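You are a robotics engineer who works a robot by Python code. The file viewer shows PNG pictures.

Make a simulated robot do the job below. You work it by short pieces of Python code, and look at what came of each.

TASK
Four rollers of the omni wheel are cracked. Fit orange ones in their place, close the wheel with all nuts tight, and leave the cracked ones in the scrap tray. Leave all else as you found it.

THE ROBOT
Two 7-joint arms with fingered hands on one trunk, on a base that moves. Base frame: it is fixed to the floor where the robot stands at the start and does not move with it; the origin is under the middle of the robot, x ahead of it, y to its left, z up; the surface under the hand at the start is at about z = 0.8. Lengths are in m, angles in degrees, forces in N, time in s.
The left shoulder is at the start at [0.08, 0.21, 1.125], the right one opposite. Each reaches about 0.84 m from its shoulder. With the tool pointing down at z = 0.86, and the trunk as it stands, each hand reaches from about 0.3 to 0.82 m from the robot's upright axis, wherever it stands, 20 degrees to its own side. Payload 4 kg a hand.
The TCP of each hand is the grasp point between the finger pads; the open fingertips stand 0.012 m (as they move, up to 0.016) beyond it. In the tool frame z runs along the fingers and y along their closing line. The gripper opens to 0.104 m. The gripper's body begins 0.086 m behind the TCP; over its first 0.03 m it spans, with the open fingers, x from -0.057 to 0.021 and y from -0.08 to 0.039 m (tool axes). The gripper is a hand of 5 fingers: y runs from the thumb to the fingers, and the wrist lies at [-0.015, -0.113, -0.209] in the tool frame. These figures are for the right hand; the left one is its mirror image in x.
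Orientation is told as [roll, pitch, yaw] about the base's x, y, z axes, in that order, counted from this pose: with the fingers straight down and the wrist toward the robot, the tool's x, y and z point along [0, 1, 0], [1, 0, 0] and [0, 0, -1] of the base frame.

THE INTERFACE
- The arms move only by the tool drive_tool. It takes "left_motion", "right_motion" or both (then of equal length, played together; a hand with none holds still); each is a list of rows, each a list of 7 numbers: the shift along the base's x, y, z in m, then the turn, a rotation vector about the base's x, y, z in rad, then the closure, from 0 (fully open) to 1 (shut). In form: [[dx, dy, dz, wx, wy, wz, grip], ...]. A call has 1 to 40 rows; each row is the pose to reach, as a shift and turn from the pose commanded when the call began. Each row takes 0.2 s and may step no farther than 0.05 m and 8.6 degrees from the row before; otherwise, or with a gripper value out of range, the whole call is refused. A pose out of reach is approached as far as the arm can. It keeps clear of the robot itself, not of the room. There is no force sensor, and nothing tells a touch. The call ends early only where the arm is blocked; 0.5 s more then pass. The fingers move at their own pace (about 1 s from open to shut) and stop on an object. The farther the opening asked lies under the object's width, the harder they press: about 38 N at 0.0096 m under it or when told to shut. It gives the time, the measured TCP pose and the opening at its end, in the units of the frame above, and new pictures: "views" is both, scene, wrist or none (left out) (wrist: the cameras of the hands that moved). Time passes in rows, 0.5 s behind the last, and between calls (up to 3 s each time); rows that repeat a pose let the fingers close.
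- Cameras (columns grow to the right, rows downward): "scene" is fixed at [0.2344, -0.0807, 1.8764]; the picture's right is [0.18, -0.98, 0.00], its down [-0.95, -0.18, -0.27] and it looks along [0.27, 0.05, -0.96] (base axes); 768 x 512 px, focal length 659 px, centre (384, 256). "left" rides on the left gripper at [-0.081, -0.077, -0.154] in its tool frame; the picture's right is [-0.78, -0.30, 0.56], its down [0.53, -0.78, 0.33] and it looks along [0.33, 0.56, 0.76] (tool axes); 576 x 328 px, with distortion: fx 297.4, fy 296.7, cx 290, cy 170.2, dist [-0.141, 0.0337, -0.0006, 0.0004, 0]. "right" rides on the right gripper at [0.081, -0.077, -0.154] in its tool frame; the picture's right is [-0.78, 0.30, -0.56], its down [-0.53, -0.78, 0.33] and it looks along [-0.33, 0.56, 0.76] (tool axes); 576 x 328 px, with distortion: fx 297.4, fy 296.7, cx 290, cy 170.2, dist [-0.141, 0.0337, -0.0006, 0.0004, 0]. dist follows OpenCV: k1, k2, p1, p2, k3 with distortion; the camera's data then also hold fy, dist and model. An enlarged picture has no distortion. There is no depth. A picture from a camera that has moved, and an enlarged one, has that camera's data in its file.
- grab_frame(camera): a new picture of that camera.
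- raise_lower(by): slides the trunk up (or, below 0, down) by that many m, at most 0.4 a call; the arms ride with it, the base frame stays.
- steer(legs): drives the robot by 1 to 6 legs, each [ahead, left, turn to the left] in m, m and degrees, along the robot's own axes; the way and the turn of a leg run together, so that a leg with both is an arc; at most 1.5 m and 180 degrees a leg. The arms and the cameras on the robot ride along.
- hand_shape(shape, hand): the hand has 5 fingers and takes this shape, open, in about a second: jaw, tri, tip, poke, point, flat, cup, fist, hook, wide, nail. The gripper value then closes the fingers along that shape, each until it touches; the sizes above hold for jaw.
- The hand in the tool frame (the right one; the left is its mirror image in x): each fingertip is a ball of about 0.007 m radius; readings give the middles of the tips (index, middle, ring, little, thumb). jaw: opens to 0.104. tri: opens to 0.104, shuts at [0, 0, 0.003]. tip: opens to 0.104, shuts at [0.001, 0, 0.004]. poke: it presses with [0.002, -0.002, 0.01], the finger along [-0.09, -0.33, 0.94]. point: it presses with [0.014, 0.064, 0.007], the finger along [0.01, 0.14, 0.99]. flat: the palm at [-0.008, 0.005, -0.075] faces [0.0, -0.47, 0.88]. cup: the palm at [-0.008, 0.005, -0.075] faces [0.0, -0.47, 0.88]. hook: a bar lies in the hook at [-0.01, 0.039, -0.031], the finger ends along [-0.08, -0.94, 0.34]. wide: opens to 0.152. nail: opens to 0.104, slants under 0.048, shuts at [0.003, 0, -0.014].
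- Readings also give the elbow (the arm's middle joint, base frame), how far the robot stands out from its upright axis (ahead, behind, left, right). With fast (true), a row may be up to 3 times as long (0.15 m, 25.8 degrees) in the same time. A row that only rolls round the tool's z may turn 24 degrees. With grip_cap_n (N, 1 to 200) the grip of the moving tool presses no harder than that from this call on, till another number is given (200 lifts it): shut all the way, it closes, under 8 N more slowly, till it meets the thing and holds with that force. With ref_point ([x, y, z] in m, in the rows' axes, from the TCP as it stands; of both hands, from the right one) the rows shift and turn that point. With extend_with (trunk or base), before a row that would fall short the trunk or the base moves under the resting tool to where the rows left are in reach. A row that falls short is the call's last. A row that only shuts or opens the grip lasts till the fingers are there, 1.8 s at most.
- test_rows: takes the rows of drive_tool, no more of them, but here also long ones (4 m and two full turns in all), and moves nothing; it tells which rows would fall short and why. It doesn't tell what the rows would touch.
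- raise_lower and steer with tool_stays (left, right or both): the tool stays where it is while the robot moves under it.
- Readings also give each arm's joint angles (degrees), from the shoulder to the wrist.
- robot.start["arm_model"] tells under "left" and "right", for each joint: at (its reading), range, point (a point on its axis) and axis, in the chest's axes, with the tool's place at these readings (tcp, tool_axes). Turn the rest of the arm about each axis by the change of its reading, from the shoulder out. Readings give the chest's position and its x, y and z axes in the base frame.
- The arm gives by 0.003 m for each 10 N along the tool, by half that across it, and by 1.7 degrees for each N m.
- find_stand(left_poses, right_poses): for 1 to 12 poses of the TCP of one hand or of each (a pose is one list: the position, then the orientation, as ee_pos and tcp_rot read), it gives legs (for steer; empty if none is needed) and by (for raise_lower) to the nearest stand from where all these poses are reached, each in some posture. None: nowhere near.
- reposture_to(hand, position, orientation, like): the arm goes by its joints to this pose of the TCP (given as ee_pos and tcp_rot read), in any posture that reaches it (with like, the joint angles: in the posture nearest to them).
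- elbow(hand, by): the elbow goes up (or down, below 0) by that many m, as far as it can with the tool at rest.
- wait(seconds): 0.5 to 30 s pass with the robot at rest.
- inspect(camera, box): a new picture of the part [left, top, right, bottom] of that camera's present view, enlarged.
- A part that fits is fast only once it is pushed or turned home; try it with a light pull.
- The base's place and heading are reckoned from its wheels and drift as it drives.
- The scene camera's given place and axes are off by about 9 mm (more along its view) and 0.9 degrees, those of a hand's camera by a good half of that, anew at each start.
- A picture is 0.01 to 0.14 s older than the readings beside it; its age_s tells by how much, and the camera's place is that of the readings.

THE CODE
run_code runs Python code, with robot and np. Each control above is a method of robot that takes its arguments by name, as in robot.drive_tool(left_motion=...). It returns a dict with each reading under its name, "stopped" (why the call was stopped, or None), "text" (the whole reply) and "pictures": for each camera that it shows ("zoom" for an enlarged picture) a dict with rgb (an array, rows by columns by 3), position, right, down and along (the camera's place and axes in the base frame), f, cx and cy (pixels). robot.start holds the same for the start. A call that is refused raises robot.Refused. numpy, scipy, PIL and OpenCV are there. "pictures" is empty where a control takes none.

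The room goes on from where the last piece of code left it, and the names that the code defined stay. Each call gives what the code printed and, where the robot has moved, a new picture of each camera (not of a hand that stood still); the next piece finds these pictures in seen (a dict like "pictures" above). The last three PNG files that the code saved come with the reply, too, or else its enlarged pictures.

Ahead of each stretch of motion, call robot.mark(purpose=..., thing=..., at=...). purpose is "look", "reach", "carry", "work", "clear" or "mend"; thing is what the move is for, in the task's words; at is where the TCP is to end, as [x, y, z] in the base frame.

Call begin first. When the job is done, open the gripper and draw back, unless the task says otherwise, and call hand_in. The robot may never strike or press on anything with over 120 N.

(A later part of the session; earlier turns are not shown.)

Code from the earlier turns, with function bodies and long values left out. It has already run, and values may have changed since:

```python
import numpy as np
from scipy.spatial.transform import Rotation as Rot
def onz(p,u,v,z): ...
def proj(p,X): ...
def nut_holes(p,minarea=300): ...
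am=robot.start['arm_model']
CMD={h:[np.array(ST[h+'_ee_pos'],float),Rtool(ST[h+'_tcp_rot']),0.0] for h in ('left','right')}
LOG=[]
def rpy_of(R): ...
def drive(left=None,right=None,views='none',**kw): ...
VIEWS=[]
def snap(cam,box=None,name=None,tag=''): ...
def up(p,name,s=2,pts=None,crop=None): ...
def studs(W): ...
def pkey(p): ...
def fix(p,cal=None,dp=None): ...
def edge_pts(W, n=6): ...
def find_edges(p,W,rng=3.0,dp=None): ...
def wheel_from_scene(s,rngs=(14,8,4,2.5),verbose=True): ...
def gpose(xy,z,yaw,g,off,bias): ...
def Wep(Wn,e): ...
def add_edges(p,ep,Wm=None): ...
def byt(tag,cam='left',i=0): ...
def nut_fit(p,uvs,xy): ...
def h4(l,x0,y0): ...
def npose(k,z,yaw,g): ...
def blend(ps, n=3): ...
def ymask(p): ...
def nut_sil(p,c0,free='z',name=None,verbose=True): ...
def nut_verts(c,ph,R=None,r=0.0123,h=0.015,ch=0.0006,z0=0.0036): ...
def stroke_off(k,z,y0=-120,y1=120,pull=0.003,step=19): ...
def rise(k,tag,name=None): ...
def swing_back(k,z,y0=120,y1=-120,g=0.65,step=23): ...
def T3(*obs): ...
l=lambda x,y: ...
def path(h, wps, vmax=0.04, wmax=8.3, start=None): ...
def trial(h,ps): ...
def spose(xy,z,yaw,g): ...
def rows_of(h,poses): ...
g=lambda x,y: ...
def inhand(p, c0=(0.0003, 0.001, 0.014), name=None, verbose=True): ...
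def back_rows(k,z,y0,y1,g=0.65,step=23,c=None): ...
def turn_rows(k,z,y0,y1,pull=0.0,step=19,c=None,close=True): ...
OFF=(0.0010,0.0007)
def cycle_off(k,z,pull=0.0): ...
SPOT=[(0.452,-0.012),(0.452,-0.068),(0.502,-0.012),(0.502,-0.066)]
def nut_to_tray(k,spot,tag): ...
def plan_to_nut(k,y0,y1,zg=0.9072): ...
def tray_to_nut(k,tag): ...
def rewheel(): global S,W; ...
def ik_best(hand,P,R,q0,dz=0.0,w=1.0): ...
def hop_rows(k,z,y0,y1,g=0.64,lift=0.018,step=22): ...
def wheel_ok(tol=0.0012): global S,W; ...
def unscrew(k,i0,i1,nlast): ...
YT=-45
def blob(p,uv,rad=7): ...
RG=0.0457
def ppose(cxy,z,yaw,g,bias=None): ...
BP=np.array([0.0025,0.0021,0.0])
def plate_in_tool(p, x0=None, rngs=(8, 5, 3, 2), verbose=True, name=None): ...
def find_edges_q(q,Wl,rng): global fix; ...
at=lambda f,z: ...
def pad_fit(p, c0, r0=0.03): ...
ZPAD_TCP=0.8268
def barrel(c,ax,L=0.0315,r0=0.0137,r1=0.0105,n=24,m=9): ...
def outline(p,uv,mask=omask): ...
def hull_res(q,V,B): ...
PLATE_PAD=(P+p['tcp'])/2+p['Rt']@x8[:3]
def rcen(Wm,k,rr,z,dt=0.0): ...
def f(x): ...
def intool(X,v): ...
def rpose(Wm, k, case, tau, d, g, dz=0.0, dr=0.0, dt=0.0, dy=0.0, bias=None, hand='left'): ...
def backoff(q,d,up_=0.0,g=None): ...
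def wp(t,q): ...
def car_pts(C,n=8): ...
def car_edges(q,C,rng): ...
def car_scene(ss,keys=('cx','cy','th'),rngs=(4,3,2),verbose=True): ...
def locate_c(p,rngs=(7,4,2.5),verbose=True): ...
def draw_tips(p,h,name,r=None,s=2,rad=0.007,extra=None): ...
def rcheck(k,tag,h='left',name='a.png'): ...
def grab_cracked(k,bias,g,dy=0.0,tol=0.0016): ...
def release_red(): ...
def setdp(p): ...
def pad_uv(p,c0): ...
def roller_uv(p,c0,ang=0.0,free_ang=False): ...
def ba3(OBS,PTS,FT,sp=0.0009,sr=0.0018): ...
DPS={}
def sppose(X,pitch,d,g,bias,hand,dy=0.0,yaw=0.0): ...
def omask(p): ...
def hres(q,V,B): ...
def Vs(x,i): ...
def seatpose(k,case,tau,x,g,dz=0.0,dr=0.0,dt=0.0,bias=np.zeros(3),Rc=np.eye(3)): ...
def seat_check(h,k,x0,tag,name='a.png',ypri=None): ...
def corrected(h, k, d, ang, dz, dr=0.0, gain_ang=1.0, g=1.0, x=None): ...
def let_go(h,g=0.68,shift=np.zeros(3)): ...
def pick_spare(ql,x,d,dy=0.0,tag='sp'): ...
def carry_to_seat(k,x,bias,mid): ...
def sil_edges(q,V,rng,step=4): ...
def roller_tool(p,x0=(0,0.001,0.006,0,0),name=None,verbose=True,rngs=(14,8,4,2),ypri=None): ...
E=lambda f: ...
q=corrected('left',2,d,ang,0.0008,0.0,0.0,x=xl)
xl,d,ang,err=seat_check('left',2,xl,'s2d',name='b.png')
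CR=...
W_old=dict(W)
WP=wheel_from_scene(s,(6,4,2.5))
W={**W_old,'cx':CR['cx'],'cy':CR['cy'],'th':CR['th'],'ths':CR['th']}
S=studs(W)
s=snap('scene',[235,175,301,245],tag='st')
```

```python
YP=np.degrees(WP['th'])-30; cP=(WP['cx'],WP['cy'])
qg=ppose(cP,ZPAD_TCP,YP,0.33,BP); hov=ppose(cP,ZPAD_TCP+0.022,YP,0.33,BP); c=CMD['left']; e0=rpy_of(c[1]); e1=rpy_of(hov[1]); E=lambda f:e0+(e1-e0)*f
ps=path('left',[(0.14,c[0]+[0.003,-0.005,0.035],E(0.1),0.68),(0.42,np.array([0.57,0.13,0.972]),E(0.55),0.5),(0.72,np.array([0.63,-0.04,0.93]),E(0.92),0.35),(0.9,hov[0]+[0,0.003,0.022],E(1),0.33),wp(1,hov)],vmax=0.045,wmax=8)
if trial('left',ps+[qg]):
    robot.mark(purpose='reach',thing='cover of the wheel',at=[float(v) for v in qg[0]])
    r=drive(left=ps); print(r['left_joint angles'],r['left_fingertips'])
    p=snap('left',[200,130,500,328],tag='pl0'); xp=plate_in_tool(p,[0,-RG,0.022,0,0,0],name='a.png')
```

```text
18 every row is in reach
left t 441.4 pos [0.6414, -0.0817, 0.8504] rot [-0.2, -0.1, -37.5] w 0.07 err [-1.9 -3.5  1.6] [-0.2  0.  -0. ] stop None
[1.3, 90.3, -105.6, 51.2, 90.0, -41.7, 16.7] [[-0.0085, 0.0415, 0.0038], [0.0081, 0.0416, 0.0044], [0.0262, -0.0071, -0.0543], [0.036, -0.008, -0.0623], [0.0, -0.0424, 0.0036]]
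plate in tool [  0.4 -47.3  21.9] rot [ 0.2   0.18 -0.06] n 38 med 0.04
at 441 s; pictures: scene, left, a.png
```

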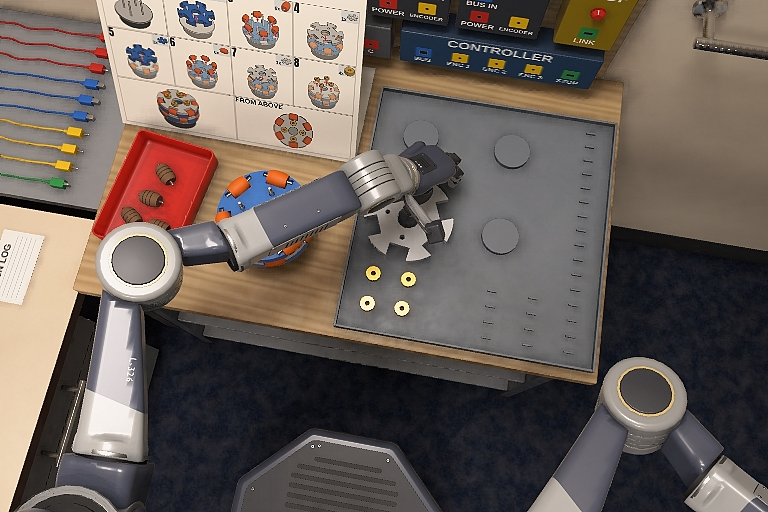

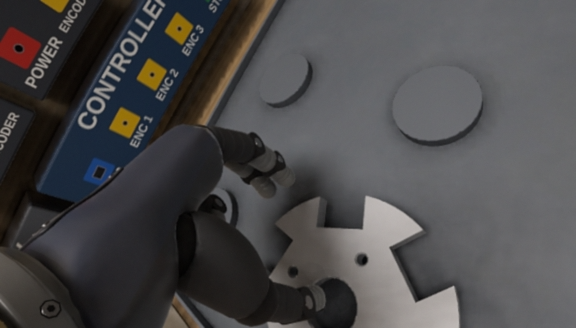

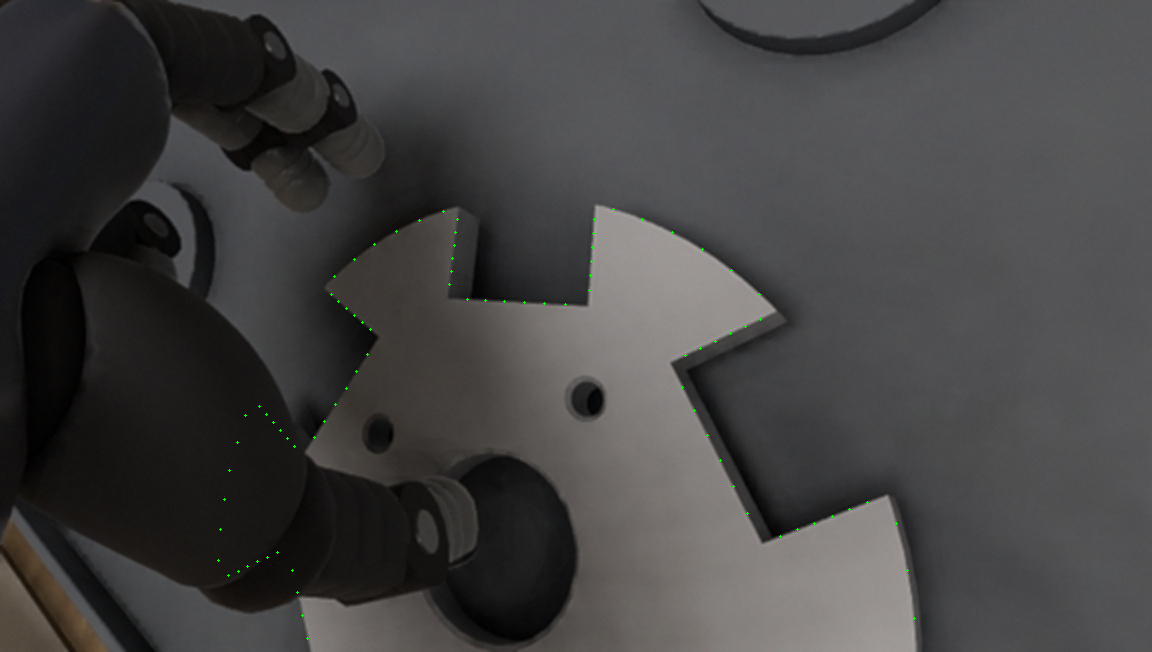

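```python
corr=qg[1]@np.array([0.0003,-0.0006,0]); q=[qg[0]+corr+[0,0,0.0003],qg[1],0.33]
r=drive(left=[[q[0]+[0,0,z_],q[1],0.33] for z_ in (0.012,0.004,0.001,0.0)])
p=snap('left',[200,130,500,328],tag='pl1'); xp=plate_in_tool(p,[0,-0.0466,0.0,0,0,0])
if abs(xp[0])<0.002 and abs(xp[1]+0.0466)<0.0025 and xp[2]<0.0012:
    r=drive(left=[[q[0],q[1],1.0]],grip_cap_n=15); print(r['left_fingertips'])
    p=snap('left',[200,130,500,328],tag='pl2'); xp=plate_in_tool(p,xp,name='a.png')
```

```text
left t 442.6 pos [0.6411, -0.0809, 0.8283] rot [-0.2, -0.1, -37.5] w 0.0699 err [-2.  -3.3  1.2] [-0.2  0.  -0. ] stop None
plate in tool [ -0.8 -46.2  -0.3] rot [ 0.33  0.11 -0.05] n 39 med 0.06
left t 444.3 pos [0.6411, -0.0808, 0.8283] rot [-0.2, 0.0, -37.5] w 0.0482 err [-2.  -3.2  1.2] [-0.2  0.1 -0. ] stop None
[[-0.0092, 0.0307, 0.0036], [0.0079, 0.0299, 0.0039], [0.0251, -0.0064, -0.0608], [0.0364, -0.0073, -0.067], [-0.0006, -0.0349, 0.0033]]
plate in tool [ -1.  -48.7  -0.1] rot [-0.06  0.15 -0.35] n 40 med 0.05
at 444 s; pictures: scene, left, a.png
```

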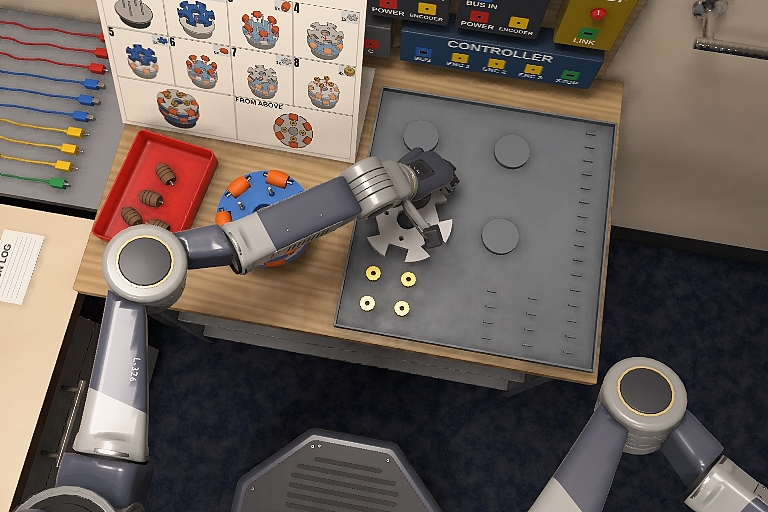

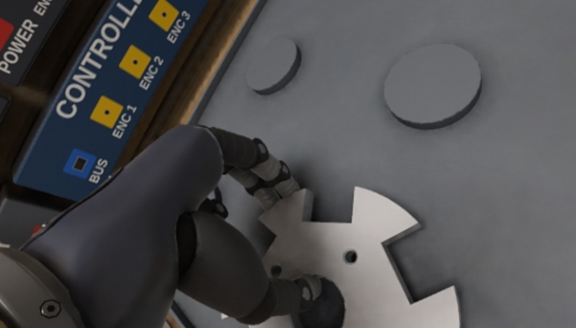

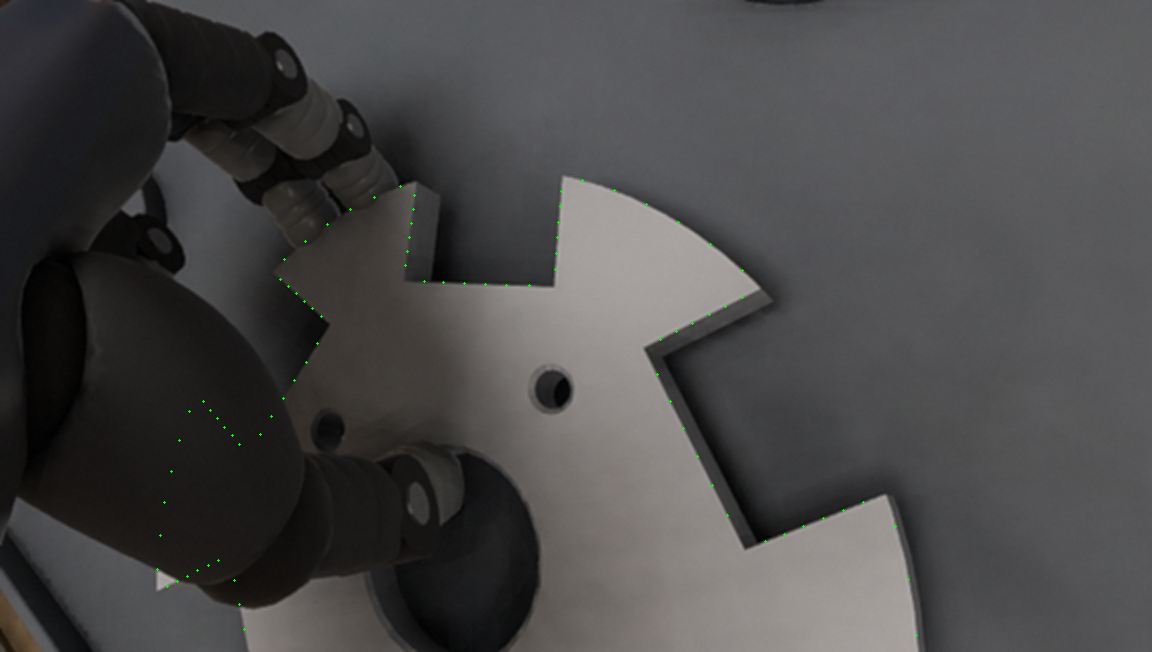

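```python
RZP=np.array([[0,1,0],[1,0,0],[0,0,-1.]])@Rot.from_euler('z',30,degrees=True).as_matrix()
def cover_pose(xp,z,bias,g=1.0):
    R=Rot.from_euler('z',W['th']).as_matrix()@(Rot.from_rotvec(xp[3:]).as_matrix()@RZP).T
    return [np.array([W['cx'],W['cy'],z])-R@xp[:3]+bias,R,g]
print(rpy_of(cover_pose(xp,0.9265,BP)[1]),cover_pose(xp,0.9265,BP)[0])
robot.mark(purpose='carry',thing='cover onto the studs of the wheel',at=[float(v) for v in cover_pose(xp,0.8973,BP)[0]])
c=CMD['left']; r=drive(left=[[c[0]+[0,0,z_],c[1],1.0] for z_ in (0.003,0.009,0.016)])
p=snap('left',[200,130,500,328],tag='pl3'); xp=plate_in_tool(p,xp,name='a.png')
if np.abs(np.degrees(xp[3:5])).max()<3 and xp[2]<0.003:
    hov=cover_pose(xp,0.9265,BP); c=CMD['left']; e0=rpy_of(c[1]); e1=rpy_of(hov[1]); E=lambda f:e0+(e1-e0)*f
    ps=path('left',[(0.3,c[0]+[-0.004,0.02,0.075],E(0.3),1),(0.5,np.array([0.625,0.0,0.95]),E(0.6),1),(0.82,hov[0]+[0.003,-0.014,0.018],E(1),1),wp(1,hov)],vmax=0.035,wmax=6)
    if trial('left',ps+[cover_pose(xp,0.8973,BP)]):
        r=drive(left=ps); print(r['left_joint angles'])
        p=snap('left',[200,130,500,328],tag='pl4'); xp=plate_in_tool(p,xp,name='a.png')
        s=snap('scene',[195,150,335,275],name='b.png',tag='pl4')
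```

```text
[ -0.15410293   0.06399495 -37.9024655 ] [0.58982055 0.14385391 0.92633811]
left t 445.3 pos [0.6419, -0.08, 0.8441] rot [0.1, 0.0, -37.5] w 0.048 err [-1.2 -2.4  1. ] [ 0.1 -0.1 -0. ] stop None
plate in tool [ -1.2 -48.7   0.3] rot [-0.37  0.25 -0.39] n 40 med 0.07
17 every row is in reach
left t 448.9 pos [0.5887, 0.143, 0.9279] rot [-0.3, 0.5, -38.0] w 0.0481 err [-1.2 -0.9  1.4] [ 0.   0.1 -0.1] stop None
[42.6, 98.6, -97.2, 81.9, 99.4, -47.5, 0.4]
plate in tool [ -1.3 -48.7   0.8] rot [-0.77  0.4  -0.56] n 48 med 0.06
at 449 s; pictures: scene, left, a.png, b.png
```

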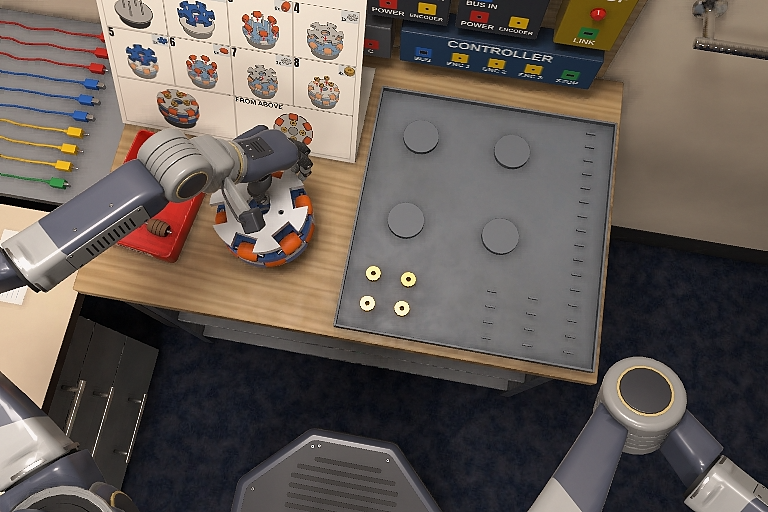

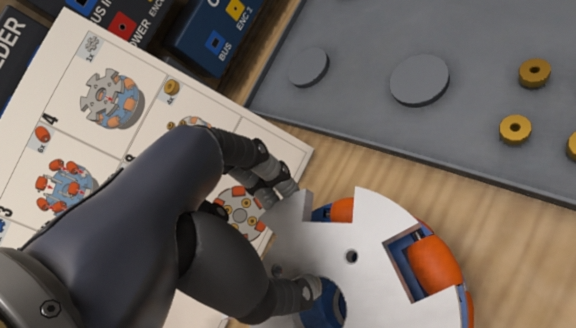

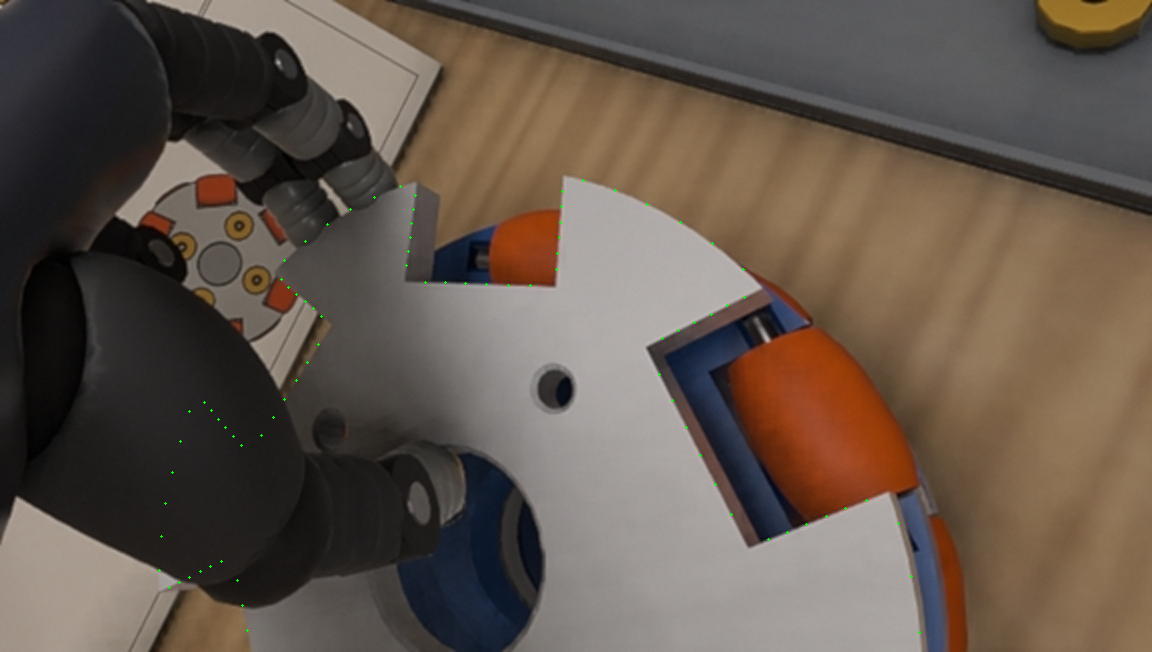

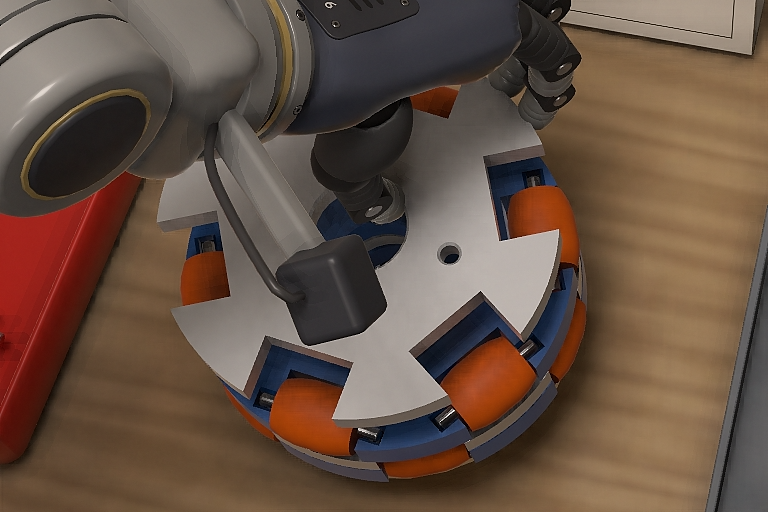

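```python
def cover_check(tag,name='a.png'):
    global W
    p=snap('left',[200,130,500,328],tag=tag); x=plate_in_tool(p,xp); setdp(p); dp=DPS[pkey(p)]
    R=Rot.from_rotvec(dp[3:]).as_matrix()@p['Rt']; C=p['tcp']+dp[:3]+R@x[:3]; Rw=R@Rot.from_rotvec(x[3:]).as_matrix()@RZP
    print('by arm: off',((C[:2]-[W['cx'],W['cy']])*1000).round(1),'z',C[2].round(4),'dth',round(np.degrees(np.arctan2(Rw[1,0],Rw[0,0])-W['th']),2),'tilt',np.degrees(Rw[:2,2]).round(2))
    s=snap('scene',[195,150,335,275],tag=tag); W0=dict(W); W={**W0,'z':C[2]}
    try: Wn=wheel_from_scene(s,(6,4,2.5),verbose=False); n=len(find_edges(s,Wn,2)[0])
    finally: W=W0
    o=np.array([Wn['cx']-W['cx'],Wn['cy']-W['cy']]); print('by scene: off',(o*1000).round(1),'dth',round(np.degrees(Wn['th']-W['th']),2),'n',n)
    up(s,name,1,proj(fix(s),edge_pts(Wn)[0]))
    return x,C,Rw,o,Wn['th']-W['th']
xp,C,Rw,o,dth=cover_check('pl5')
```

```text
plate in tool [ -1.3 -48.7   0.7] rot [-0.75  0.42 -0.57] n 48 med 0.05
by arm: off [0.3 0.7] z 0.927 dth 0.16 tilt [-0.31  0.02]
by scene: off [0.4 1.1] dth 0.16 n 93
at 449 s; pictures: a.png
```

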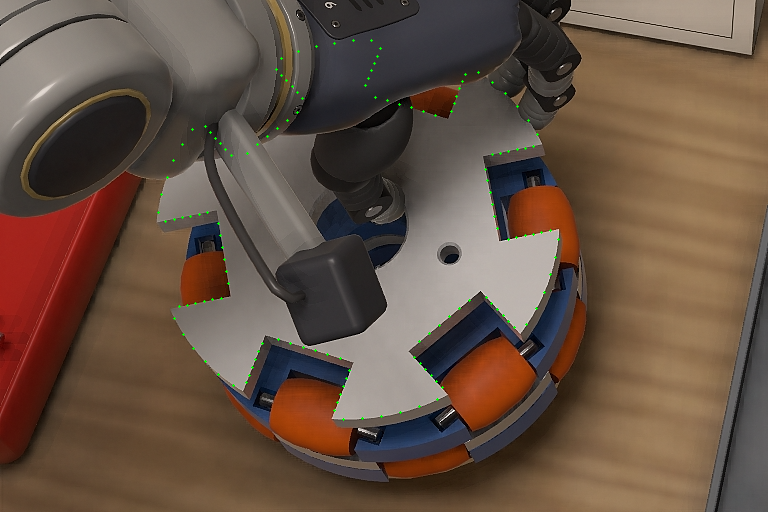

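```python
c=CMD['left']; sh=np.array([-0.0001,-0.0003,0])
r=drive(left=[[c[0]+sh+[0,0,-z_],c[1],1.0] for z_ in (0.003,0.0055,0.0075,0.0095)])
xp,C,Rw,o,dth=cover_check('pl6'); p=snap('left',[200,130,500,328],name='b.png')
```

```text
left t 450.1 pos [0.5876, 0.1422, 0.918] rot [-0.3, 0.5, -38.0] w 0.0481 err [-2.2 -1.4  1. ] [ 0.   0.1 -0.1] stop None
plate in tool [ -1.4 -48.8   0.8] rot [-0.79  0.43 -0.67] n 48 med 0.05
by arm: off [-0.5 -0.1] z 0.9181 dth 0.26 tilt [-0.33  0.04]
by scene: off [ 0.7 -0.3] dth 0.28 n 92
at 450 s; pictures: scene, left, a.png, b.png
```

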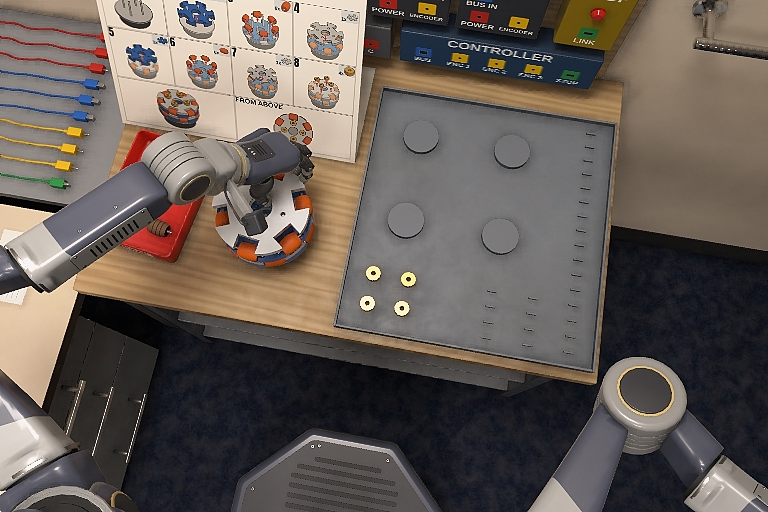

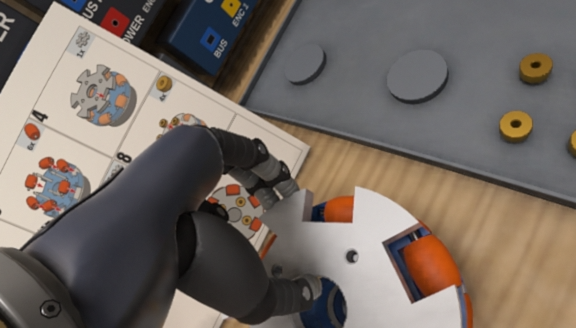

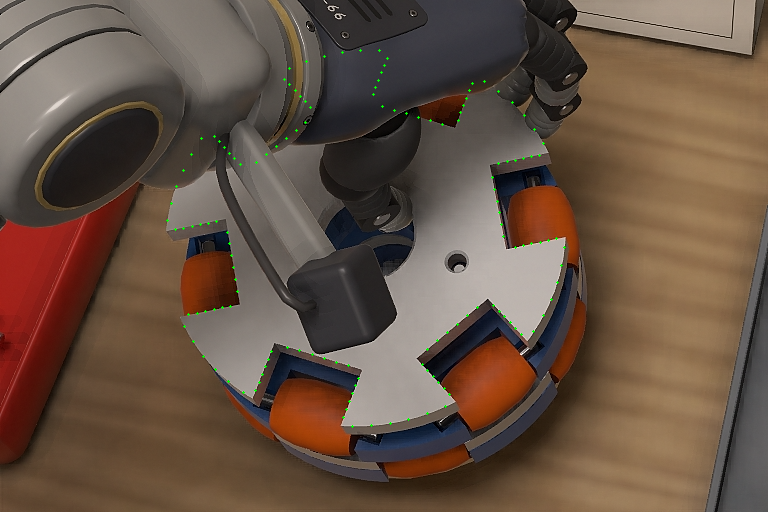

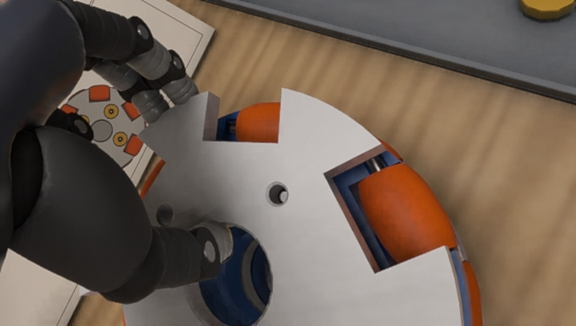

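```python
c=CMD['left']; sh=np.array([-0.0001,0.0001,0])
r=drive(left=[[c[0]+sh+[0,0,-z_],c[1],1.0] for z_ in (0.003,0.007,0.011)])
xp,C,Rw,o,dth=cover_check('pl7')
if C[2]<0.9085 and np.abs(np.degrees(Rw[:2,2])).max()<1.5:
    c=CMD['left']; dz=C[2]-0.8970
    r=drive(left=[[c[0]+[0,0,-dz*f],c[1],1.0] for f in (0.35,0.7,0.9,1.0)])
    xp,C,Rw,o,dth=cover_check('pl8'); p=snap('left',[200,130,500,328],name='b.png')
```

```text
left t 451.0 pos [0.5871, 0.1427, 0.907] rot [-0.2, 0.5, -37.9] w 0.0476 err [-2.6 -1.   1. ] [0.1 0.1 0. ] stop None
plate in tool [ -1.1 -48.7   0.5] rot [-0.54 -0.14 -0.5 ] n 48 med 0.06
by arm: off [-0.2  0.8] z 0.907 dth 0.16 tilt [0.2  0.26]
by scene: off [0.4 0.7] dth 0.18 n 91
left t 452.0 pos [0.5875, 0.1412, 0.8981] rot [-0.1, 0.5, -37.9] w 0.0476 err [-2.2 -2.5  2.1] [0.2 0.  0. ] stop None
plate in tool [ -1.  -48.8   0.5] rot [-0.52  0.19 -0.43] n 48 med 0.06
by arm: off [-0.2  0.2] z 0.898 dth 0.07 tilt [-0.04 -0.  ]
by scene: off [0.1 0.1] dth 0.07 n 93
at 452 s; pictures: scene, left, a.png, b.png
```

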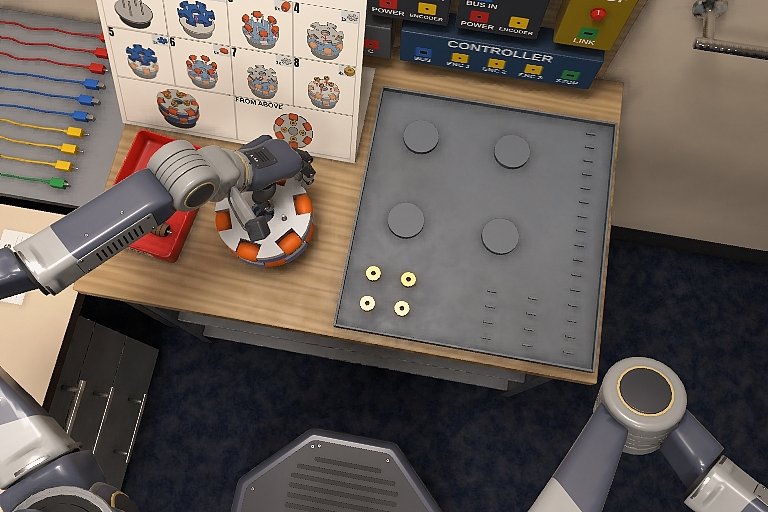

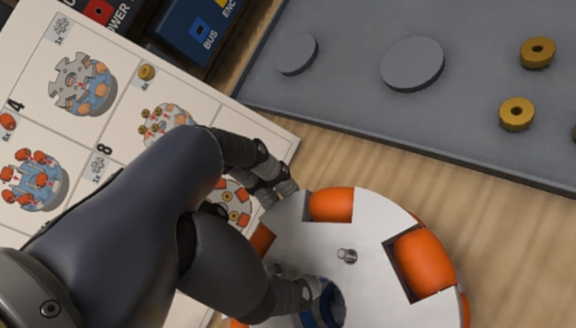

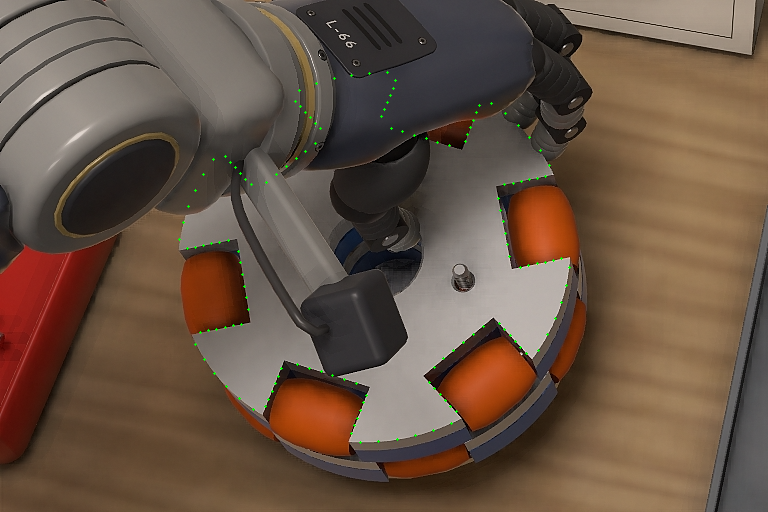

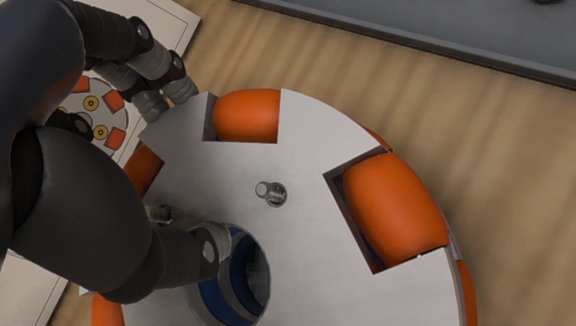

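```python
print(SPOT,YT)
s=snap('scene',[350,255,426,325],name='a.png',tag='nuts')
NUT=[]
for xy in [(0.4535,-0.067),(0.503,-0.068),(0.503,-0.010),(0.454,-0.011)]:
    c_,ph=nut_sil(s,[xy[0],xy[1],0.8048],free='xy'); NUT.append((c_,ph))
up(s,'a.png',1,proj(fix(s),np.vstack([nut_verts(c_,ph) for c_,ph in NUT])))
s2=snap('scene',[105,0,375,160],name='b.png')
```

```text
[(0.452, -0.012), (0.452, -0.068), (0.502, -0.012), (0.502, -0.066)] -45
nut [ 0.453  -0.0676  0.8048] rise -92.54 phase 1.9 inl 196 314
nut [ 0.5024 -0.07    0.8048] rise -92.54 phase 1.3 inl 187 309
nut [ 0.5023 -0.0116  0.8048] rise -92.54 phase 5.1 inl 167 306
nut [ 0.4513 -0.0111  0.8048] rise -92.54 phase 27.3 inl 350 720
at 452 s; pictures: a.png, b.png
```

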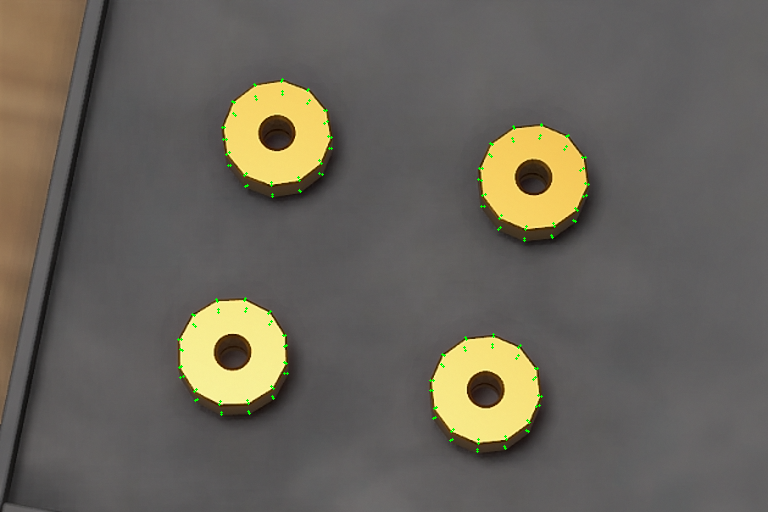

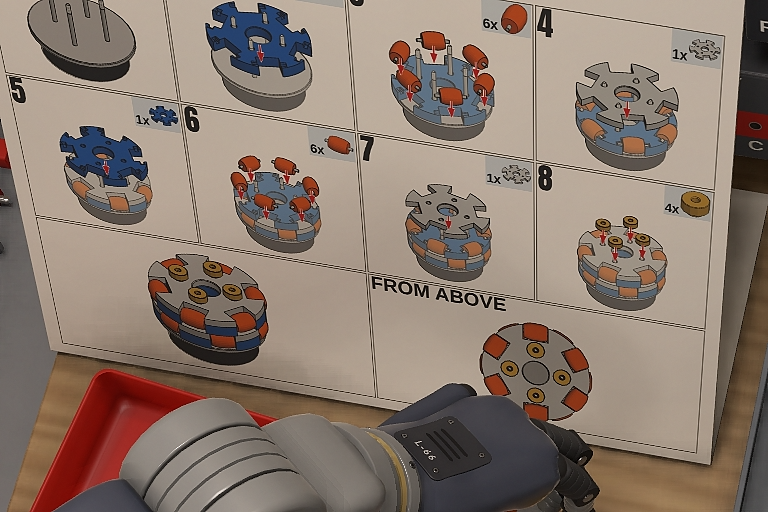

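```python
print(type(LOG),len(LOG)); print(type(LOG[0]), LOG[0].keys() if hasattr(LOG[0],'keys') else LOG[0])
print([(v['id'],v['tag']) for v in VIEWS[:175] if v['cam']=='left'])
for e,eo in nut_holes(s): print(onz(fix(s),e[0][0],e[0][1],0.8198).round(4),onz(fix(s),eo[0][0],eo[0][1],0.8198).round(4),np.round(e[1],1),np.round(eo[1],1))
```

```text
<class 'list'> 145
<class 'dict'> dict_keys(['stopped', 'text', 'time', 'left_ee_pos', 'left_tcp_rot', 'left_grip_width', 'left_shape', 'left_fingertips', 'left_joint angles', 'left_elbow', 'right_ee_pos', 'right_tcp_rot', 'right_grip_width', 'right_shape', 'right_fingertips', 'right_joint angles', 'right_elbow', 'trunk travel left (down, up)', 'robot x, y, heading', 'stands out', 'chest position', 'chest axes'])
[(1, 'start'), (4, 'L1'), (5, 'L1'), (10, 'L2'), (11, 'L2'), (12, 'L2'), (13, 'L2'), (14, 'L2'), (15, 'L2'), (17, 'n2a'), (18, 'n2b'), (19, 'n2c'), (21, 'n2c'), (24, 'n2d'), (25, 'n2d'), (28, 'n2f'), (29, 'n2f'), (31, 'n2g'), (32, 'n2g'), (33, 'n2g'), (35, 'n2h'), (36, 'n2h'), (38, 'n2i'), (39, 'n2i'), (41, 'n2j'), (42, 'n2j'), (44, 'n2k'), (45, 'n2k'), (46, 'n2l'), (47, 'n2l'), (49, 'n2m'), (50, 'n2m'), (51, 'n2n'), (52, 'n2n'), (53, 'n2_4'), (54, 'n2_4'), (55, 'n2_5'), (56, 'n2_5'), (57, 'n2_6'), (58, 'n2_6'), (60, 'n2_7'), (61, 'n2_7'), (63, 'n2up'), (64, 'n2up'), (67, 't1'), (68, 't1'), (70, 't1'), (74, 't2'), (76, 'n3a'), (77, 'n3a'), (80, 'n3b'), (81, 'n3b'), (82, 'n3_1'), (83, 'n3_1'), (84, 'n3_2'), (85, 'n3_2'), (86, 'n3_3'), (87, 'n3_3'), (89, 'n3_4'), (90, 'n3_4'), (91, 'n3_5'), (92, 'n3_5'), (93, 'n3_6'), (94, 'n3_6'), (96, 'n3up'), (97, 'n3up'), (98, 't3'), (100, 'n0a'), (101, 'n0a'), (103, 'n0_1'), (104, 'n0_1'), (105, 'n0_2'), (106, 'n0_2'), (107, 'n0_3'), (108, 'n0_3'), (109, 'n0_4'), (110, 'n0_4'), (111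, 'n0_5'), (112, 'n0_5'), (113, 'n0_6'), (114, 'n0_6'), (115, 'n0_7'), (116, 'n0_7'), (118, 'n0up'), (119, 'n0up'), (121, 'n1a'), (122, 'n1a'), (124, 'n1_1'), (125, 'n1_1'), (126, 'n1_2'), (127, 'n1_2'), (131, 'n1b'), (132, 'n1b'), (133, 'n1_1'), (134, 'n1_1'), (136, 'n1_2'), (137, 'n1_2'), (139, 'n1_3'), (140, 'n1_3'), (142, 'n1_4'), (143, 'n1_4'), (145, 'n1_5'), (146, 'n1_5'), (148, 'n1_6'), (149, 'n1_6'), (151, 'n1_7'), (152, 'n1_7'), (154, 'n1_8'), (155, 'n1_8'), (156, 'n1up'), (157, 'n1dn'), (159, 'pl1'), (160, 'pl2'), (161, 'pl3'), (163, 'pl4'), (165, 'pl5'), (167, 'pl5'), (168, 'pl6'), (170, 'pl6'), (172, 'pl6'), (173, 'pl7'), (174, 'pl8')]
[ 0.4527 -0.0675  0.8198] [ 0.4527 -0.0677  0.8198] [37.8 40. ] [102.9 105.7]
[ 0.5021 -0.0699  0.8198] [ 0.5021 -0.07    0.8198] [36.9 38.1] [101.5 104.9]
[ 0.502  -0.0117  0.8198] [ 0.5019 -0.0117  0.8198] [37.  37.8] [101.  104.6]
at 452 s; pictures: none, as the robot has not moved
```

```python
for i,l in enumerate(LOG[:100]):
    print(i,round(l['time'],1),l['left_shape'],np.round(l['left_ee_pos'],4),np.round(l['left_tcp_rot'],0),round(l['left_grip_width'],4),np.round(l['left_joint angles']).astype(int),round(l['chest position'][2],3),l['stopped'])
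print(am['left']['range'])
```

```text
8   58  106 -112  159] 1.12 None
25 76.8 tri [ 0.4528 -0.0683  0.8379] [   0.   -0. -100.] 0.0193 [ 17  76 -88  78 101 -61 -46] 1.123 None
26 78.0 tri [ 0.4528 -0.067   0.8192] [   0.   -0. -100.] 0.0186 [ 17  74 -89  76 101 -59 -48] 1.123 None
27 79.9 tri [ 0.4529 -0.0673  0.85  ] [   0.   -0. -100.] 0.0409 [ 17  77 -87  78 102 -62 -45] 1.123 None
28 83.9 tri [0.5623 0.1522 0.9091] [   0.   -0. -135.] 0.0381 [  16   87  -78   30  111 -111 -114] 1.123 None
29 86.1 tri [0.5623 0.152  0.9087] [  0.   0. -90.] 0.0176 [ 36  84 -79  61 113 -82 -66] 1.112 None
30 89.2 tri [0.5594 0.1463 0.909 ] [  0.  -0. 122.] 0.0108 [   0  100 -117   40  102 -115  155] 1.114 None
31 98.1 tri [0.5611 0.15   0.9114] [ -0.  -0. 122.] 0.0186 [   0  101 -118   40  103 -115  155] 1.108 None
32 107.1 tri [0.56   0.148  0.9111] [  0.  -0. 122.] 0.0161 [   0  101 -117   40  103 -115  155] 1.112 None
33 115.8 tri [0.5621 0.1511 0.9113] [ -0.   0. 122.] 0.0158 [   1  100 -117   40  102 -115  155] 1.113 None
34 124.9 tri [0.5604 0.1514 0.9121] [ -0.  -0. 122.] 0.0167 [   0  101 -117   40  103 -115  155] 1.111 None
35 133.6 tri [0.5612 0.1508 0.9154] [  0.  -0. 122.] 0.0174 [   0  101 -118   40  104 -116  154] 1.11 None
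36 134.7 tri [0.5619 0.1494 0.9316] [  0.  -0. 122.] 0.0189 [  -1  104 -123   40  109 -115  153] 1.113 None
37 142.1 tri [ 0.5004 -0.0666  0.8193] [   0.    0. -100.] 0.019 [ 12  76 -86  64 106 -64 -56] 1.111 None
38 143.9 tri [ 0.5014 -0.0663  0.8491] [   0.    0. -100.] 0.0389 [ 12  79 -84  65 106 -66 -54] 1.111 None
39 147.9 tri [0.5998 0.1869 0.9091] [  -0.   -0. -112.] 0.0374 [  20   88  -77   25  114 -103 -102] 1.111 None
40 151.7 tri [0.5985 0.1846 0.9085] [ -0.  -0. 112.] 0.0174 [   3   95 -103   34   79 -116  138] 1.109 None
41 159.8 tri [0.5999 0.1849 0.909 ] [ -0.  -0. 112.] 0.016 [   2   94 -102   34   79 -115  138] 1.117 None
42 166.7 tri [0.6005 0.1861 0.9088] [ -1.  -0. 112.] 0.0178 [   2   94 -102   34   78 -116  138] 1.114 None
43 175.0 tri [0.599  0.1836 0.9088] [  0.  -0. 112.] 0.0176 [   2   92 -100   33   76 -116  137] 1.124 None
44 183.3 tri [0.599  0.1849 0.9106] [  0.  -0. 112.] 0.0178 [   3   92  -98   34   74 -116  138] 1.127 None
45 191.4 tri [0.6002 0.1858 0.9114] [ -0.  -0. 112.] 0.0167 [   3   92  -99   34   75 -115  138] 1.13 None
46 199.6 tri [0.5998 0.1849 0.9151] [ -0.  -0. 112.] 0.0159 [   2   92  -99   33   75 -116  138] 1.129 None
47 200.7 tri [0.6026 0.1831 0.9307] [  0.  -0. 112.] 0.0163 [   2   94 -103   33   79 -116  138] 1.138 None
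48 208.1 tri [ 0.501  -0.0112  0.8199] [   0.    0. -100.] 0.0171 [ 21  74 -89  67 107 -64 -62] 1.139 None
49 209.9 tri [ 0.501  -0.0098  0.8511] [   0.    0. -100.] 0.0396 [ 21  77 -87  69 108 -66 -59] 1.139 None
50 213.7 tri [0.5656 0.2237 0.9082] [   0.   -0. -135.] 0.0377 [  20   86  -82   23  110 -114 -126] 1.142 None
51 218.7 tri [0.5644 0.2204 0.9087] [  0.  -0. 122.] 0.0181 [  11   97 -112   45   94 -113  151] 1.135 None
52 228.5 tri [0.5667 0.2229 0.9088] [ -0.  -0. 122.] 0.0 [  11   97 -113   45   94 -112  151] 1.137 None
53 232.7 tri [0.5538 0.2077 0.9084] [  -0.   -0. -108.] 0.0373 [ 35  84 -82  50 117 -95 -92] 1.136 None
54 236.6 tri [0.5525 0.206  0.9099] [  0.   0. 104.] 0.0175 [  15   99 -110   61   88 -108  146] 1.138 None
55 241.1 tri [0.5519 0.2074 0.9094] [   0.   -0. -108.] 0.0378 [ 36  84 -81  50 116 -95 -92] 1.138 None
56 245.0 tri [0.5551 0.2064 0.9097] [ -0.  -0. 104.] 0.0187 [  14  101 -113   60   91 -107  146] 1.136 None
57 249.6 tri [0.5529 0.2076 0.9082] [  -0.   -0. -108.] 0.0394 [ 35  84 -81  49 116 -95 -92] 1.14 None
58 254.2 tri [0.5542 0.2055 0.9091] [  0.  -0. 104.] 0.0178 [  14   99 -111   60   88 -108  146] 1.14 None
59 258.7 tri [0.5517 0.207  0.9091] [   0.   -0. -108.] 0.0385 [ 35  82 -78  50 114 -96 -92] 1.14 None
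60 262.7 tri [0.5522 0.2056 0.9103] [  0.  -0. 104.] 0.0185 [  16   90  -95   60   71 -117  144] 1.145 None
61 267.2 tri [0.5508 0.208  0.91  ] [   0.   -0. -108.] 0.0379 [ 36  84 -82  50 118 -94 -92] 1.139 None
62 271.8 tri [0.5542 0.2062 0.9121] [  0.   0. 104.] 0.0182 [  14   99 -111   60   89 -108  146] 1.141 None
63 276.7 tri [0.553  0.2067 0.9104] [  -0.   -0. -108.] 0.036 [ 35  83 -79  49 115 -96 -92] 1.139 None
64 281.2 tri [0.5534 0.2058 0.9111] [ -0.  -0. 104.] 0.0154 [  14  100 -111   61   89 -108  146] 1.139 None
65 285.9 tri [0.5514 0.2061 0.9111] [   0.   -0. -108.] 0.0374 [ 36  85 -82  50 118 -95 -92] 1.133 None
66 289.9 tri [0.5548 0.2071 0.9129] [  0.  -0. 104.] 0.0148 [  14  101 -111   61   89 -108  145] 1.134 None
67 294.4 tri [0.5527 0.2059 0.9122] [   0.   -0. -108.] 0.0376 [ 35  84 -79  50 115 -96 -92] 1.133 None
68 297.7 tri [0.5517 0.2049 0.9162] [-0. -0. 40.] 0.0183 [ 37  95 -96  95  57 -89 100] 1.135 None
69 298.8 tri [0.5535 0.205  0.9325] [ 0.  0. 40.] 0.0183 [ 37  96 -94  95  59 -91  98] 1.135 None
70 302.9 tri [ 0.4519 -0.0125  0.8197] [ -0.   0. -45.] 0.0184 [  29   82 -106  103   52  -47   45] 1.131 None
71 304.8 tri [ 0.4518 -0.0094  0.8496] [ -0.  -0. -45.] 0.0382 [  29   85 -102  105   57  -50   43] 1.131 None
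72 308.4 tri [0.5845 0.1426 0.9255] [ -0.   0. -37.] 0.0695 [ 44  90 -89  84  88 -54   3] 1.136 None
73 309.5 tri [0.5876 0.1449 0.8951] [ -0.   0. -37.] 0.0694 [ 44  88 -93  83  87 -50   3] 1.129 None
74 311.0 tri [0.588  0.1447 0.8951] [ -0.   0. -37.] 0.0495 [ 44  88 -93  83  87 -50   3] 1.129 None
75 312.2 tri [0.5855 0.1438 0.9016] [ -0.  -0. -37.] 0.0489 [ 44  89 -92  83  87 -51   3] 1.129 None
76 313.8 tri [0.588  0.1442 0.9312] [  0.   0. -37.] 0.0486 [ 44  91 -89  83  89 -54   3] 1.129 None
77 318.3 tri [ 0.6425 -0.0793  0.8278] [  0.   0. -37.] 0.0482 [  1  81 -96  48  78 -44  16] 1.135 None
78 318.9 tri [ 0.643  -0.0796  0.8276] [ -0.   0. -37.] 0.0482 [  0  81 -96  48  78 -44  15] 1.135 None
79 321.1 tri [ 0.6412 -0.0802  0.8686] [ -0.   0. -37.] 0.0624 [  2  85 -95  52  79 -47  17] 1.136 None
80 323.8 tri [0.5799 0.0949 0.9126] [  0.  30. -67.] 0.035 [ 13  92 -91  51  96 -84 -29] 1.137 None
81 324.9 tri [0.5748 0.1098 0.8868] [ -0.  30. -68.] 0.035 [ 16  89 -92  54  94 -82 -30] 1.137 None
82 326.0 tri [0.5749 0.1101 0.8871] [ -0.  30. -67.] 0.0209 [ 16  89 -92  54  94 -82 -30] 1.137 None
83 327.4 tri [0.5754 0.1075 0.9195] [ -0.  30. -67.] 0.0215 [ 15  94 -91  53  97 -85 -30] 1.133 None
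84 331.6 tri [0.61   0.3684 0.8281] [  0.  14. -42.] 0.0215 [ 45  80 -87  44  98 -69 -47] 1.134 None
85 333.6 tri [0.6096 0.3687 0.8654] [  0.  14. -42.] 0.0345 [ 46  84 -85  46  98 -72 -45] 1.134 None
86 337.1 tri [0.6306 0.1625 0.9088] [-0. 35. -8.] 0.0317 [ 10  92 -91  26  92 -89   9] 1.134 None
87 338.4 tri [0.6161 0.1631 0.8887] [-0. 35. -8.] 0.0317 [ 14  90 -94  34  94 -86  13] 1.134 None
88 339.7 tri [0.6157 0.1629 0.888 ] [-0. 35. -8.] 0.0206 [ 14  91 -94  34  93 -86  13] 1.134 None
89 341.0 tri [0.6189 0.1633 0.9203] [-0. 35. -8.] 0.0204 [ 13  93 -92  33  94 -89  13] 1.134 None
90 345.0 tri [0.5608 0.3845 0.8304] [-0. -0. -8.] 0.0203 [ 71  78 -96  81  76 -45   6] 1.134 None
91 346.9 tri [0.5623 0.3816 0.8685] [-0. -0. -8.] 0.0356 [ 71  84 -93  83  80 -49   7] 1.129 None
92 350.0 tri [0.4675 0.1803 0.9089] [ -0. -30.  -7.] 0.0345 [  83   53 -107  132    1  -55   54] 1.129 None
93 351.2 tri [0.4802 0.1793 0.8879] [ -0. -30.  -7.] 0.0347 [  82   52 -110  127   -2  -52   56] 1.132 None
94 352.3 tri [0.4804 0.179  0.888 ] [ -0. -30.  -7.] 0.0211 [  82   52 -110  127   -2  -52   56] 1.132 None
95 353.8 tri [0.4804 0.1795 0.9186] [ -0. -30.  -7.] 0.0209 [  78   55 -103  130    5  -56   54] 1.132 None
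96 357.2 tri [0.5215 0.4036 0.8335] [  0.  -0. -36.] 0.0212 [ 75  81 -96  74 108 -53 -46] 1.13 None
97 359.1 tri [0.5224 0.4034 0.8699] [  0.  -0. -36.] 0.0334 [ 75  84 -93  75 110 -56 -44] 1.132 None
98 361.5 tri [0.5155 0.2455 0.91  ] [  0. -30. -67.] 0.0336 [ 71  66 -80  77 128 -67 -76] 1.132 None
99 362.7 tri [0.5225 0.2328 0.8873] [ -0. -30. -67.] 0.0336 [ 69  64 -82  76 127 -65 -78] 1.132 None
[[-107.0, 107.0], [-66.0, 124.0], [-147.0, 147.0], [2.0, 147.0], [-164.0, 164.0], [-115.0, 115.0], [-172.0, 172.0]]
at 452 s; pictures: none, as the robot has not moved
```

```python
NP={'A':(0.4527,-0.0675),'B':(0.5021,-0.0700),'C':(0.5020,-0.0117),'D':(0.4513,-0.0111)}
ZFL=0.8048; BT=np.array([0.0018,0.0022,0.0]); YN=-45; ZNG=ZFL+0.0125-0.0008
def tray_pose(xy,dz,g): return gpose(xy,ZNG+dz,YN,g,OFF,BT)
def nut_below(xy,tag,name='a.png'):
    p=snap('left',[225,175,365,305],tag=tag); setdp(p); dp=DPS[pkey(p)]
    c_,ph=nut_sil(p,[xy[0],xy[1],ZFL],free='xy',name=name); R=Rot.from_rotvec(dp[3:]).as_matrix()@p['Rt']
    x=R.T@(c_-p['tcp']-dp[:3]); print('nut base in tool',(x*1000).round(1)); return x
c=CMD['left']
robot.mark(purpose='clear',thing='cover, seated on the wheel',at=[float(v) for v in c[0]+[0,0,0.034]])
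ps=[[c[0],c[1],0.36]]+[[c[0]+[0,0,z_],c[1],0.36] for z_ in (0.006,0.018,0.034)]
r=drive(left=ps)
hov=tray_pose(NP['C'],0.022,0.64); c=CMD['left']; e0=rpy_of(c[1]); e1=rpy_of(hov[1]); E=lambda f:e0+(e1-e0)*f
ps=path('left',[(0.2,c[0]+[-0.012,-0.03,0.012],E(0.2),0.42),(0.55,np.array([0.525,0.015,0.925]),E(0.7),0.6),(0.85,hov[0]+[0.002,0.003,0.028],E(1),0.64),wp(1,hov)],vmax=0.04,wmax=8)
if trial('left',ps+[tray_pose(NP['C'],0,0.64)]):
    robot.mark(purpose='reach',thing='nut in the parts tray',at=[float(v) for v in tray_pose(NP['C'],0,0.64)[0]])
    r=drive(left=ps); print(r['left_joint angles'])
    xn=nut_below(NP['C'],'nC')
    s=snap('scene',[200,155,328,270],name='b.png'); Wn=wheel_from_scene(s,(5,3,2))
```

```text
left t 454.3 pos [0.5887, 0.1419, 0.9313] rot [-0.2, 0.6, -37.9] w 0.0664 err [-1.  -1.8  1.3] [0.2 0.2 0. ] stop None
12 every row is in reach
left t 456.8 pos [0.4997, -0.0122, 0.8393] rot [-0.1, 0.2, -44.9] w 0.0382 err [-2.9 -2.5  0.8] [0.1 0.2 0.1] stop None
[23.8, 96.6, -110.4, 94.5, 71.8, -37.1, 38.5]
nut [ 0.5037 -0.0113  0.8048] rise -92.54 phase 2.8 inl 145 261
nut base in tool [ 3.7  2.5 34.6]
wheel n 126 med 0.1 0.5483 0.1711 -7.24
at 457 s; pictures: scene, left, a.png, b.png
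```

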